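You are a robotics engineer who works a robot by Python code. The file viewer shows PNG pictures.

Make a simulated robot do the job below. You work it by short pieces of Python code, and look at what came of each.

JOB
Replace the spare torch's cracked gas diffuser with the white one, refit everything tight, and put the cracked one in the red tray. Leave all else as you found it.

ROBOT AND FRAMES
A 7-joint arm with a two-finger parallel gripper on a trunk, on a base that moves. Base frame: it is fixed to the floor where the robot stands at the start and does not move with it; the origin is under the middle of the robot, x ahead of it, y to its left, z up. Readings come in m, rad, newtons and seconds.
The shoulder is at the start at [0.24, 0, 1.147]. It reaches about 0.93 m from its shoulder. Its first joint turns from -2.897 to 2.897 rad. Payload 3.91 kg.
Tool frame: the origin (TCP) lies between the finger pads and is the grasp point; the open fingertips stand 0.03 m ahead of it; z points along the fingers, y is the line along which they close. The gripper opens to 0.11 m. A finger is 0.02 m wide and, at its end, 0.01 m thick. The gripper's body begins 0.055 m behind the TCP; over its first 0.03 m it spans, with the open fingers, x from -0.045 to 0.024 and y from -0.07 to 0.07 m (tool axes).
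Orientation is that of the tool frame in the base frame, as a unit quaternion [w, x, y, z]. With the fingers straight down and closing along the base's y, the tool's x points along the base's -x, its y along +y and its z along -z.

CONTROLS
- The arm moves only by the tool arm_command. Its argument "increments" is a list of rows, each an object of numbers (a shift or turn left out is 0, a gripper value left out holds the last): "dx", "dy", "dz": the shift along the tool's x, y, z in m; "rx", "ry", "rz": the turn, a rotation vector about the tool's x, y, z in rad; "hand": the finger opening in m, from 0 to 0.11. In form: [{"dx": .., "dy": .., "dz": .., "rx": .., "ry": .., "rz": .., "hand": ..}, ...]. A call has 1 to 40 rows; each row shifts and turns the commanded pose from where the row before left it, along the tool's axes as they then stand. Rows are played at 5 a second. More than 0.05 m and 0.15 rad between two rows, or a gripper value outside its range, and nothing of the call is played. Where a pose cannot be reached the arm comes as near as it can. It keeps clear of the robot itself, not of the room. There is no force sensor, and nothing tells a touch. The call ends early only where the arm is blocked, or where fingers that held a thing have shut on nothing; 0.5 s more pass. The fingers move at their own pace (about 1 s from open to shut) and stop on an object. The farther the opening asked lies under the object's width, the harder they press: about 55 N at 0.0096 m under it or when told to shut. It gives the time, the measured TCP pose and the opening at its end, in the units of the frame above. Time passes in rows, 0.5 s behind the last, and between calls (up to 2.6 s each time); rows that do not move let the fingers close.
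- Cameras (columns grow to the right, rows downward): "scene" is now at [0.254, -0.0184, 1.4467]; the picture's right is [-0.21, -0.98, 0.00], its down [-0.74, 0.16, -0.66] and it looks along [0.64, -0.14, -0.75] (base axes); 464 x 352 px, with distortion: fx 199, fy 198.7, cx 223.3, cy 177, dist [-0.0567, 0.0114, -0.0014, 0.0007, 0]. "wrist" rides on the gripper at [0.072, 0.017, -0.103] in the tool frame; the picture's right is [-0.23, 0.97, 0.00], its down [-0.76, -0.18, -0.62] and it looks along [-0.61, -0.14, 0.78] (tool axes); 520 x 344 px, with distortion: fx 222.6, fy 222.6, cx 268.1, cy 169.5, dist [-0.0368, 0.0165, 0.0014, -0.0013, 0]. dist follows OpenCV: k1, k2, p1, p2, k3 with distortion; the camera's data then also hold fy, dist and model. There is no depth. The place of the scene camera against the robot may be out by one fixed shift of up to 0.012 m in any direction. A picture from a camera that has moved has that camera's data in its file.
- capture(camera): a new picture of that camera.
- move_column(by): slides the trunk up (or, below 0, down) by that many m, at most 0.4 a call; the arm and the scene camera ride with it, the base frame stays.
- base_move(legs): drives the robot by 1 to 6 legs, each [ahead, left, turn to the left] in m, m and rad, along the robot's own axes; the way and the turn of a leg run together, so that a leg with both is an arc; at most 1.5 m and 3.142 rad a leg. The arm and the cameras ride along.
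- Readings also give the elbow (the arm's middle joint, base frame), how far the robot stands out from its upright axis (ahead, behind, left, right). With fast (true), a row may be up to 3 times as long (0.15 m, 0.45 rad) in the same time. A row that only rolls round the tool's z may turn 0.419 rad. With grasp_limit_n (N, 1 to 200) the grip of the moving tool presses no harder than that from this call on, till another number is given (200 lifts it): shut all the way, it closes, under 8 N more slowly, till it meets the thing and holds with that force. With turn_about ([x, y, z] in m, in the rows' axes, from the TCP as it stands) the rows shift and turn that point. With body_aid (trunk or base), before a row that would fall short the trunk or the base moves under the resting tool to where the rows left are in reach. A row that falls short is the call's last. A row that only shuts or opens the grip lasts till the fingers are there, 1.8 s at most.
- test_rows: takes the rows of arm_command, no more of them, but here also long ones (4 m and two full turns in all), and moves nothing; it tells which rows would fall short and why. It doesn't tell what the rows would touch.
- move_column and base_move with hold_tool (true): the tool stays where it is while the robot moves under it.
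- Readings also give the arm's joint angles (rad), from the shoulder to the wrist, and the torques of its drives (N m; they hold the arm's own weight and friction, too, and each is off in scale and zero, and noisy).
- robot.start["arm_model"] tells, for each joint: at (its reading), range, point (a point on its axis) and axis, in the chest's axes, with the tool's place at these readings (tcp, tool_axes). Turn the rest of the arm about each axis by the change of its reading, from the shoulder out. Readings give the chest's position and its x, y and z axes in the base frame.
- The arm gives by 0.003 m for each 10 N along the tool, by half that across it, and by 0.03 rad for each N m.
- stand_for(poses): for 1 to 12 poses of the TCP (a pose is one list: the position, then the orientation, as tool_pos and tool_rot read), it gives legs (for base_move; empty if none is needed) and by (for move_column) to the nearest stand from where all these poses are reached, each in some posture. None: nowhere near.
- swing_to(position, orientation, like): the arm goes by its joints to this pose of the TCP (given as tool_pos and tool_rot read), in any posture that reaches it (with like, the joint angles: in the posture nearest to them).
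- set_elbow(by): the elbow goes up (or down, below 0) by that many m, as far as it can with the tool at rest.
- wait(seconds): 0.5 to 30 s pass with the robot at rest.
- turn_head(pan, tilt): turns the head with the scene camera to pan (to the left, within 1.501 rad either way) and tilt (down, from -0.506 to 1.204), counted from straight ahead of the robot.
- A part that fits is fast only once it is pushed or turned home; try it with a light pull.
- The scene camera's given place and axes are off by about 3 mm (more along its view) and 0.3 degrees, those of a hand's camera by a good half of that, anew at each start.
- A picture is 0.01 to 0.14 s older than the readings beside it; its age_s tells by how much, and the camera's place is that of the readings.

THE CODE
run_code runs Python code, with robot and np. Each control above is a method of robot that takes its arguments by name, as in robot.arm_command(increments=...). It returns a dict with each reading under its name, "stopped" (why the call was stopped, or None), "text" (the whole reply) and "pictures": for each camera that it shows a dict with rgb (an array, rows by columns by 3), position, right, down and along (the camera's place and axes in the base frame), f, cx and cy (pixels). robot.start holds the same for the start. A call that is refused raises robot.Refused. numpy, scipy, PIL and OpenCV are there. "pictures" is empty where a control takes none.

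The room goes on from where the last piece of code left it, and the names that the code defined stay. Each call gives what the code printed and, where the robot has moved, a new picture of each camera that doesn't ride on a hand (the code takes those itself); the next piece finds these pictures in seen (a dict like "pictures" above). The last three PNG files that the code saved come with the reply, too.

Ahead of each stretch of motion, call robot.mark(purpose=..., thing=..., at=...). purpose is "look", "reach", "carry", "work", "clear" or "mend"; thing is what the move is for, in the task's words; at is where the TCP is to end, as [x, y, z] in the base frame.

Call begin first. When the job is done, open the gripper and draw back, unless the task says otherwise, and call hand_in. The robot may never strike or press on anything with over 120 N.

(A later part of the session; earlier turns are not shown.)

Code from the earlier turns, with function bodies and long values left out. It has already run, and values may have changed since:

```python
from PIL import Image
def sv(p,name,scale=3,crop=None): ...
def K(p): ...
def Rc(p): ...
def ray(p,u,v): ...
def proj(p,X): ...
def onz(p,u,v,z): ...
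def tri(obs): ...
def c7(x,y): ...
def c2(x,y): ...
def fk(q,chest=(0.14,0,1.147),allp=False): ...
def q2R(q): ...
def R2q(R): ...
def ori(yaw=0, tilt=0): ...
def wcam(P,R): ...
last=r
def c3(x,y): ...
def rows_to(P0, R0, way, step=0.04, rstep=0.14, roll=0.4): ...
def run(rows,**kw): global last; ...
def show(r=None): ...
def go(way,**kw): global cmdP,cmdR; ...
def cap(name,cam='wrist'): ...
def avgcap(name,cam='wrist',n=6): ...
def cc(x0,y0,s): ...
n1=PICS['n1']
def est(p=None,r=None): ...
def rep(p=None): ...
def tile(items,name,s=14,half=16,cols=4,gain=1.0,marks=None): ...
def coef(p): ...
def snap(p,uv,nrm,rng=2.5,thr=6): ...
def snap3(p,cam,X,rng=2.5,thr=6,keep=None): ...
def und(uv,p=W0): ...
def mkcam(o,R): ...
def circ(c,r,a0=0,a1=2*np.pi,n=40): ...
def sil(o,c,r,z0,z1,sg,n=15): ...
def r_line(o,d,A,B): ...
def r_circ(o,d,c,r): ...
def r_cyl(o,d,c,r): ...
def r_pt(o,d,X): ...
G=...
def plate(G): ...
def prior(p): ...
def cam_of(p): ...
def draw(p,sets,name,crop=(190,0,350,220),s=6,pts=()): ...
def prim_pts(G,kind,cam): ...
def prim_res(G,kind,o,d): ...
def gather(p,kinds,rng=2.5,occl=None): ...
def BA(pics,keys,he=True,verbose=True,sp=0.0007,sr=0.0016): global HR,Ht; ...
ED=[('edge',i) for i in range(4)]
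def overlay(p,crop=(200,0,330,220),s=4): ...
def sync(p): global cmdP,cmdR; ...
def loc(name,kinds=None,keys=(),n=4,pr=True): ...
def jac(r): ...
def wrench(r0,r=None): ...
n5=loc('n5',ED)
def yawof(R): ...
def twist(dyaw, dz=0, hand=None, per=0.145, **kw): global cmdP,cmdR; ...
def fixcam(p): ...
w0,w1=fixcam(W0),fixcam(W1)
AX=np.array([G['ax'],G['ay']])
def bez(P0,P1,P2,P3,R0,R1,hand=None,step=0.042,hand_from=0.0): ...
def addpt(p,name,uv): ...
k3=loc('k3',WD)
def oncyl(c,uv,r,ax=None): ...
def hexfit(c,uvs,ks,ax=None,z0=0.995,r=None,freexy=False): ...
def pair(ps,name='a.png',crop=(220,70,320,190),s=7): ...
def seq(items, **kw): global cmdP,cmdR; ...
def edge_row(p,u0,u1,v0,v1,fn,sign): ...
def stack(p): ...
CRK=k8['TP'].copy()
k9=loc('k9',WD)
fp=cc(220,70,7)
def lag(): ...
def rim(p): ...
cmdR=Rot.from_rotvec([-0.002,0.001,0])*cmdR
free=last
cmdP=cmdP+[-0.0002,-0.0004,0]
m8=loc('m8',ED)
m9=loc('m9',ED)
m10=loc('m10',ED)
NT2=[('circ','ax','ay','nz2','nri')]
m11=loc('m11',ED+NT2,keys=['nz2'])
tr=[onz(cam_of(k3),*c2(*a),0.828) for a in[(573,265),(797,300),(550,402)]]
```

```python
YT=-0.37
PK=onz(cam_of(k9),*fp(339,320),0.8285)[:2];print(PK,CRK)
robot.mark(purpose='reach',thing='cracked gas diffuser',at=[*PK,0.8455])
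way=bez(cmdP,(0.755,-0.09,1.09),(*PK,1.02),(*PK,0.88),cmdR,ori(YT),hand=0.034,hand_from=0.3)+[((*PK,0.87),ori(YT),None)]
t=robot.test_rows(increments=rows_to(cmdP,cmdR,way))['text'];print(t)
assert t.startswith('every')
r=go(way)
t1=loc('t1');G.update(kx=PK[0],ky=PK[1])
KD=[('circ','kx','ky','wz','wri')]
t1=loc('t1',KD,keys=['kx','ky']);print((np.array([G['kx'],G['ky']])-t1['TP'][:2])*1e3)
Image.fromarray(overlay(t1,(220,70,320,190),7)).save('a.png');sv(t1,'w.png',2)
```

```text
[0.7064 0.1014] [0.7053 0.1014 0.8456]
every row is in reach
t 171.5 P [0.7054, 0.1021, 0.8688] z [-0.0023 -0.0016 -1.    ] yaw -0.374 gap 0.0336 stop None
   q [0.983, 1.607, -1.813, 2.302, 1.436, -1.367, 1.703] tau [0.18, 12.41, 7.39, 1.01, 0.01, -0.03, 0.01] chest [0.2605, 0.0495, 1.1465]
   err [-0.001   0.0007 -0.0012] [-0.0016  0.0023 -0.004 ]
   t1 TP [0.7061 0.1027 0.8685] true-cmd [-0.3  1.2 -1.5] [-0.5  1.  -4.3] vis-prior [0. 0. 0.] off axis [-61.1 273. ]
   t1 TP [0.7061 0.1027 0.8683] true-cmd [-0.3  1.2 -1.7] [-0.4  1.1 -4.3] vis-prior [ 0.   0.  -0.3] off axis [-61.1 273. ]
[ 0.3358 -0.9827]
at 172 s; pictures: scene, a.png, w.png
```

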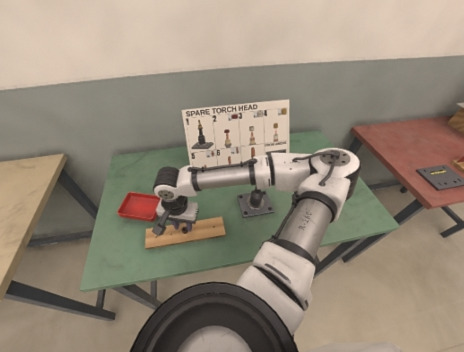

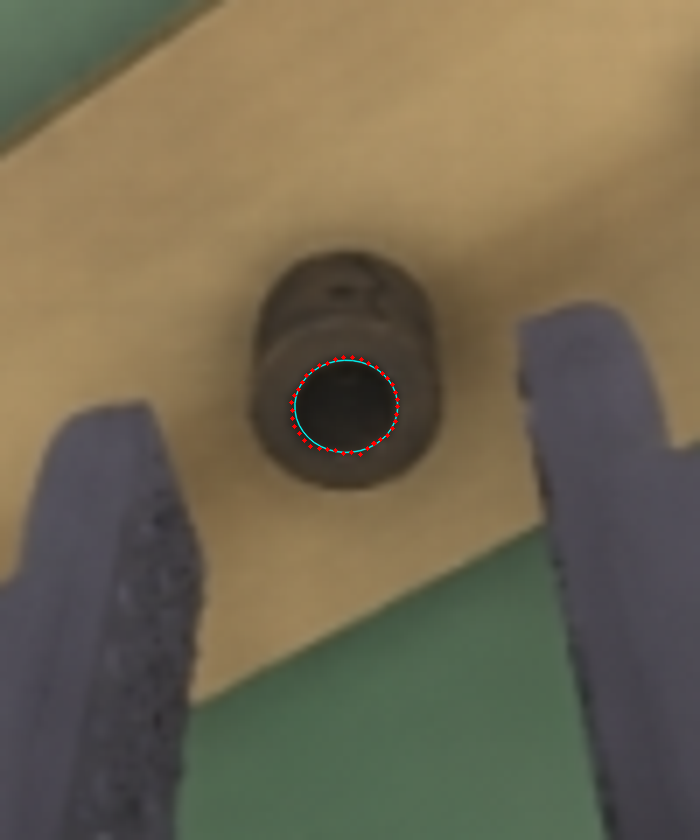

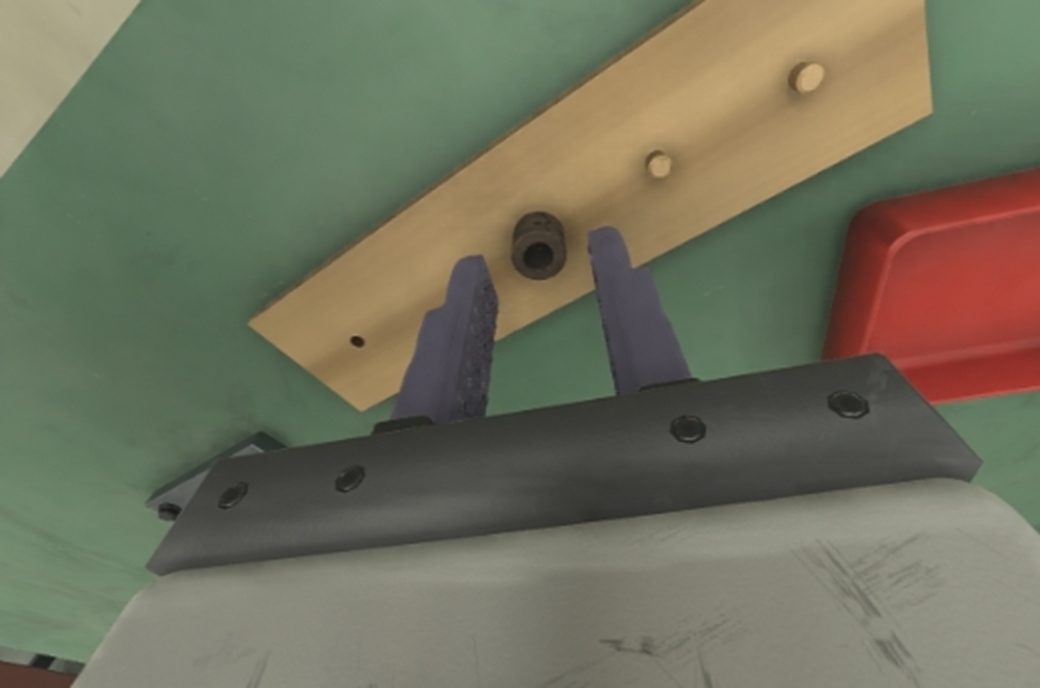

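```python
cmdP=cmdP+[-0.0002,0.0008,-0.0012];PK=np.array([G['kx'],G['ky']])
r=go([((*PK,0.846),ori(YT),0.03,0.012),((*PK,0.846),ori(YT),None),((*PK,0.846),ori(YT),0.0)],grasp_limit_n=15)
t2=loc('t2');assert 0.018<last['finger_gap']<0.0205
PT=np.array([0.843,0.258])
robot.mark(purpose='carry',thing='cracked gas diffuser',at=[*PT,0.837])
p0=np.array([*PK,0.862])
way=[(p0,ori(YT),None,0.008)]+bez(p0,(*PK,0.93),(*PT,0.95),(*PT,0.856),cmdR,ori(YT),step=0.035)
print(np.array([w_[0] for w_ in way]))
t=robot.test_rows(increments=rows_to(cmdP,cmdR,way))['text'];print(t)
assert t.startswith('every')
r=go(way);free=last
t3=loc('t3');sv(t3,'w.png',2)
```

```text
t 173.4 P [0.7052, 0.1011, 0.8467] z [-0.002   0.0004 -1.    ] yaw -0.374 gap 0.0188 stop None
   q [0.974, 1.59, -1.871, 2.286, 1.386, -1.333, 1.707] tau [0.22, 12.1, 6.99, 1.31, 0.04, 0.0, -0.08] chest [0.2605, 0.0495, 1.1466]
   err [-0.0013 -0.0006  0.0007] [ 0.0004  0.002  -0.004 ]
   t2 TP [0.7061 0.1013 0.8471] true-cmd [-0.4 -0.4  1.1] [ 0.2  1.7 -4. ] vis-prior [0. 0. 0.] off axis [-61.2 271.7]
[[0.7065 0.1017 0.862 ]
 [0.7113 0.1072 0.8831]
 [0.7241 0.1219 0.8999]
 [0.7426 0.1431 0.9119]
 [0.7652 0.1689 0.9187]
 [0.7893 0.1965 0.9192]
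 [0.8118 0.2223 0.9125]
 [0.8296 0.2427 0.8982]
 [0.8401 0.2546 0.8781]
 [0.843  0.258  0.856 ]]
every row is in reach
t 176.1 P [0.8432, 0.2579, 0.8603] z [-0.0023 -0.0016 -1.    ] yaw -0.374 gap 0.0183 stop None
   q [0.424, 1.557, -1.763, 1.679, 1.539, -1.384, 1.632] tau [0.04, 17.45, 8.8, 0.06, -0.04, 0.04, 0.0] chest [0.2597, 0.0493, 1.145]
   err [ 0.0002 -0.0001  0.0043] [-0.0016  0.0023 -0.004 ]
   t3 TP [0.8426 0.2587 0.8598] true-cmd [-0.4  0.7  3.8] [-1.2  3.9 -3.9] vis-prior [0. 0. 0.] off axis [ 75.4 429.1]
at 176 s; pictures: scene, w.png
```

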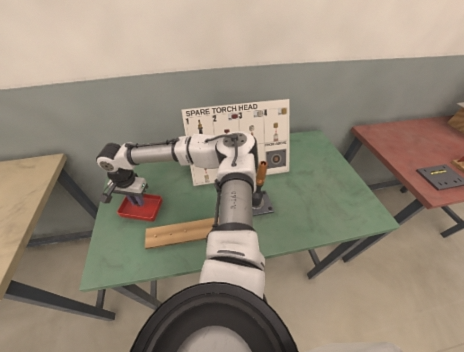

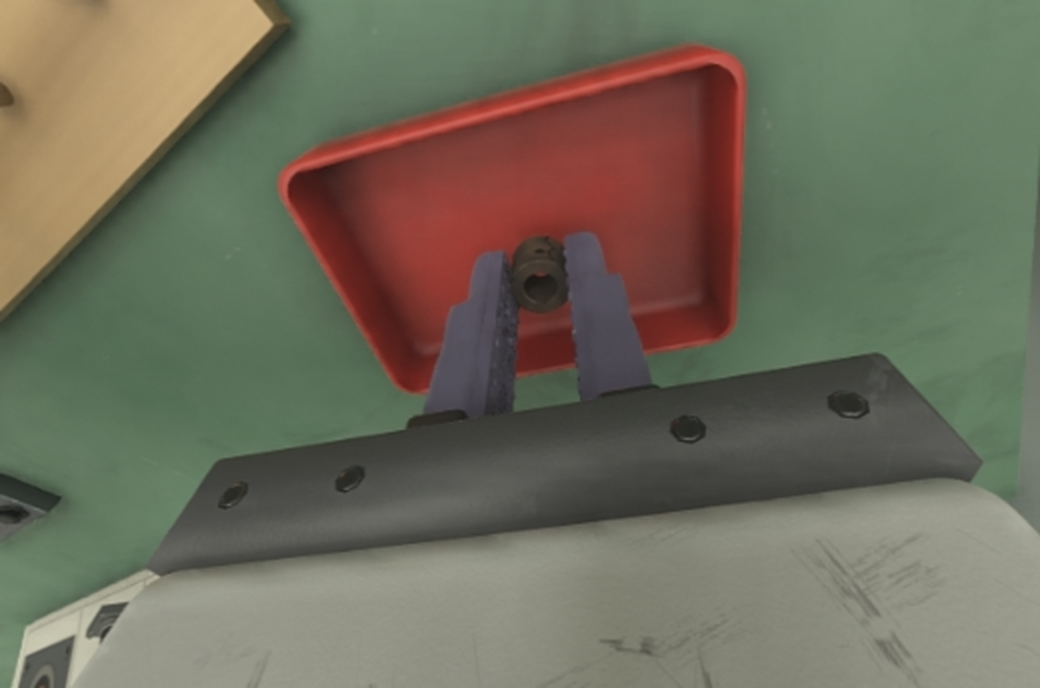

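```python
r=go([((*PT,0.836),ori(YT),None,0.005)]);print(wrench(free))
t4=loc('t4');pair([t3,t4])
```

```text
t 177.2 P [0.8436, 0.2566, 0.8383] z [-0.0023 -0.0016 -1.    ] yaw -0.374 gap 0.0183 stop None
   q [0.421, 1.525, -1.785, 1.667, 1.504, -1.363, 1.63] tau [-0.26, 16.38, 8.23, 0.4, -0.05, 0.06, -0.03] chest [0.2598, 0.0494, 1.1449]
   err [ 0.0006 -0.0014  0.0023] [-0.0016  0.0023 -0.004 ]
[-0.89  0.3  -1.91 -0.03 -0.19  0.03]
   t4 TP [0.8429 0.2577 0.8391] true-cmd [-0.1 -0.3  3.1] [-1.   1.5 -3.8] vis-prior [0. 0. 0.] off axis [ 75.6 428. ]
at 177 s; pictures: scene, a.png
```

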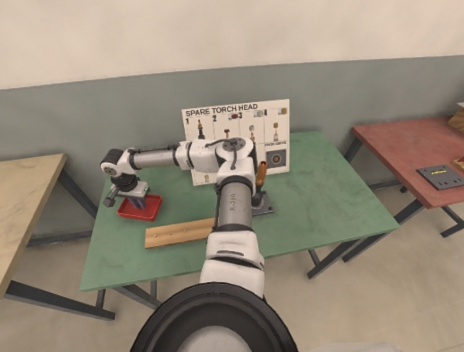

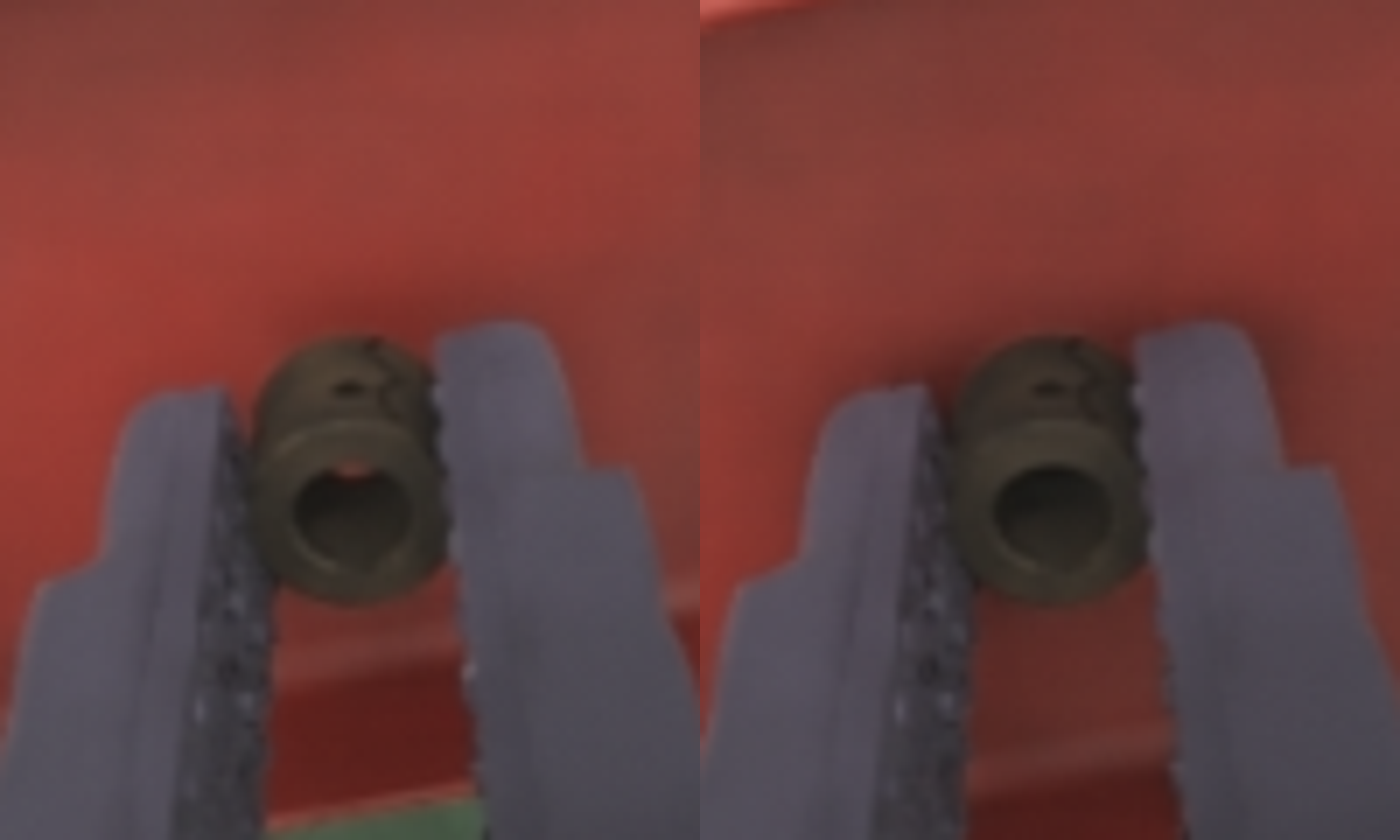

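```python
r=go([((*PT,0.8342),ori(YT),None)]);print(wrench(free))
END=(0.70,0.25,1.06)
robot.mark(purpose='clear',thing='cracked gas diffuser',at=list(END))
r=go([((*PT,0.8342),ori(YT),0.04),((*PT,0.90),ori(YT),0.05,0.033)],grasp_limit_n=200)
t5=loc('t5')
r=go(bez(cmdP,(*PT,0.98),(0.77,0.254,1.04),END,cmdR,ori(YT),hand=0.11))
t6=loc('t6');sv(t5,'a.png',2);sv(t6,'w.png',2)
S=avgcap('Send','scene');sv(S,'s.png',5,(80,90,320,280))
```

```text
t 177.6 P [0.8435, 0.2566, 0.8383] z [-0.002   0.0004 -1.    ] yaw -0.374 gap 0.0183 stop None
   q [0.421, 1.524, -1.785, 1.667, 1.504, -1.361, 1.63] tau [-0.6, 14.65, 6.59, 0.03, -0.05, 0.15, -0.09] chest [0.2595, 0.0493, 1.145]
   err [ 0.0005 -0.0014  0.0041] [ 0.0004  0.002  -0.004 ]
[ 0.77  1.61 -6.88 -0.2   0.14  0.09]
t 179.1 P [0.8424, 0.2565, 0.9013] z [-0.002   0.0004 -1.    ] yaw -0.374 gap 0.0504 stop None
   q [0.44, 1.595, -1.7, 1.707, 1.58, -1.438, 1.639] tau [-0.23, 17.02, 8.75, -0.52, 0.1, -0.15, -0.04] chest [0.26, 0.0495, 1.1502]
   err [-0.0006 -0.0015  0.0013] [ 0.0004  0.002  -0.004 ]
   t5 TP [0.8419 0.2576 0.902 ] true-cmd [-1.1 -0.4  2. ] [ 1.9  1.9 -5.1] vis-prior [0. 0. 0.] off axis [ 74.7 428. ]
t 181.1 P [0.702, 0.247, 1.0613] z [ 0.0023  0.0016 -1.    ] yaw -0.374 gap 0.1097 stop None
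   q [0.581, 1.822, -1.37, 2.128, 1.887, -1.6, 1.948] tau [-0.42, 13.08, 7.76, -2.81, 0.12, -0.13, -0.01] chest [0.2607, 0.0505, 1.1473]
   err [ 0.002  -0.003   0.0013] [ 0.0016 -0.0023 -0.004 ]
   t6 TP [0.7013 0.2487 1.0615] true-cmd [ 1.3 -1.3  1.5] [ 2.2 -2.4 -2.3] vis-prior [0. 0. 0.] off axis [-65.9 419. ]
at 181 s; pictures: scene, a.png, w.png, s.png
```

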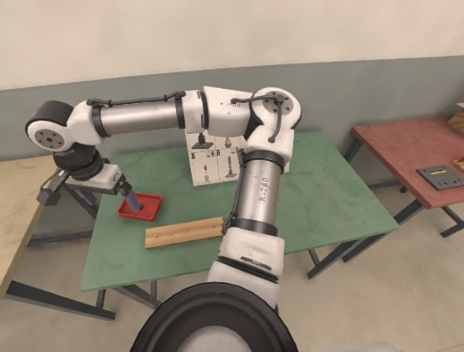

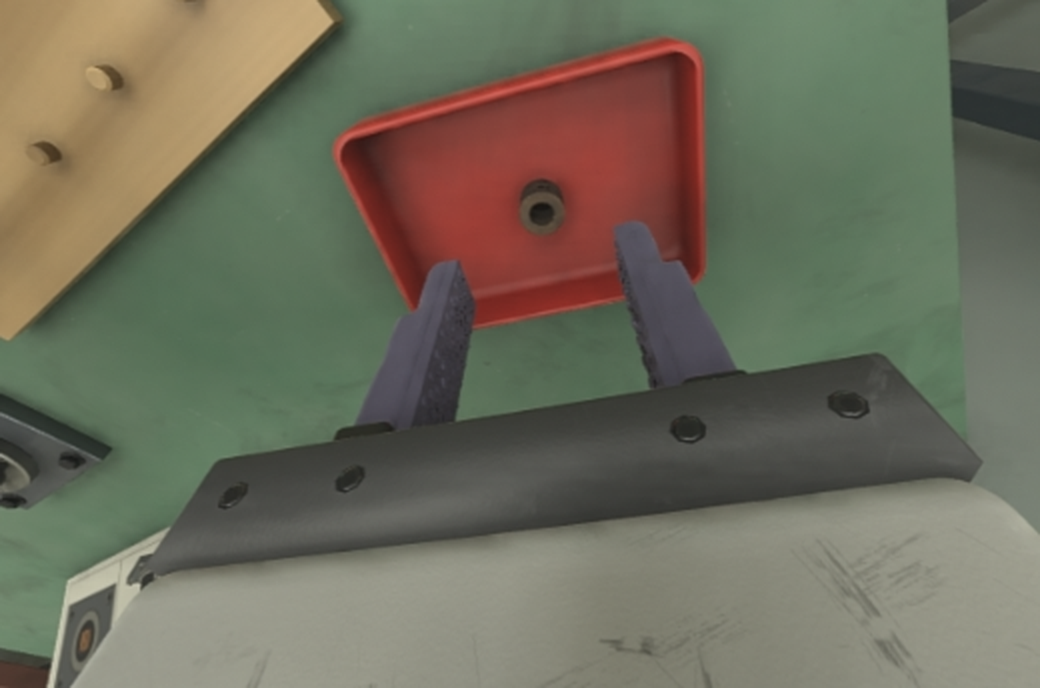

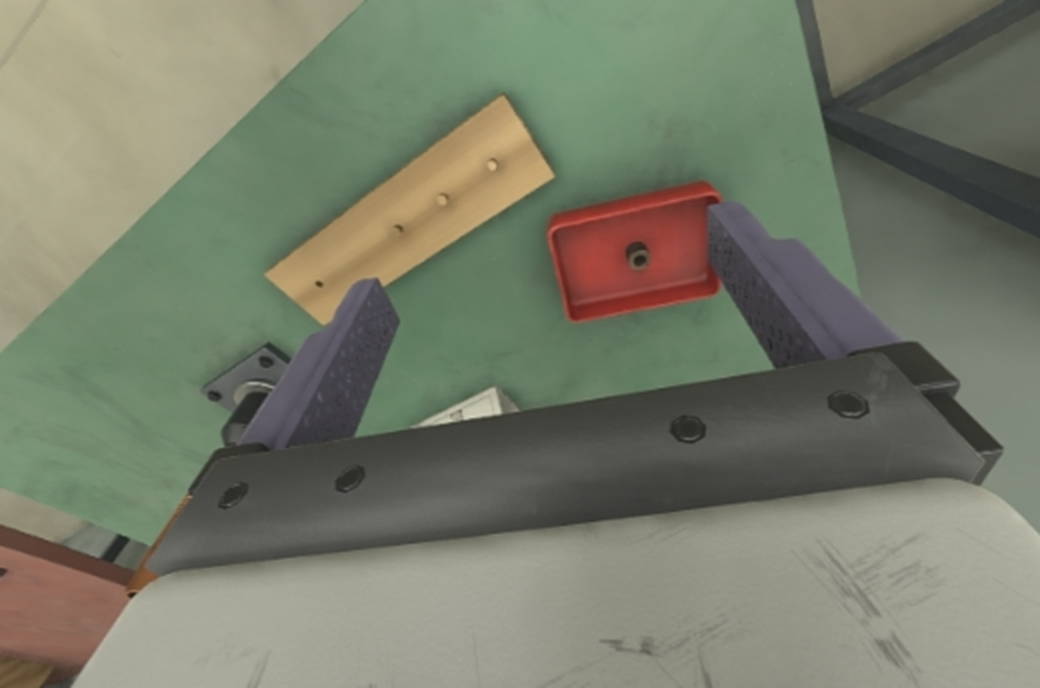

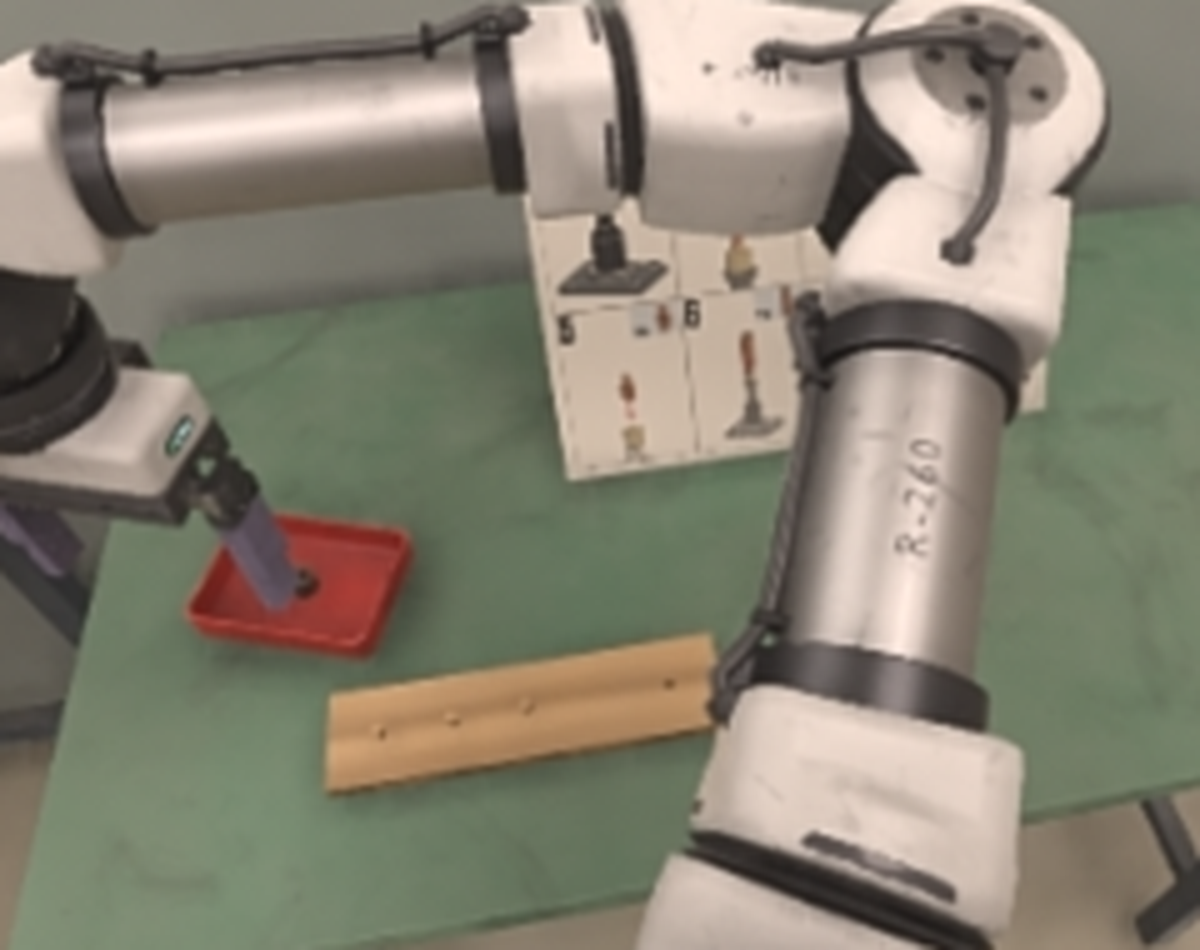

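Request:
hand_in()

```text
Handed in.
```

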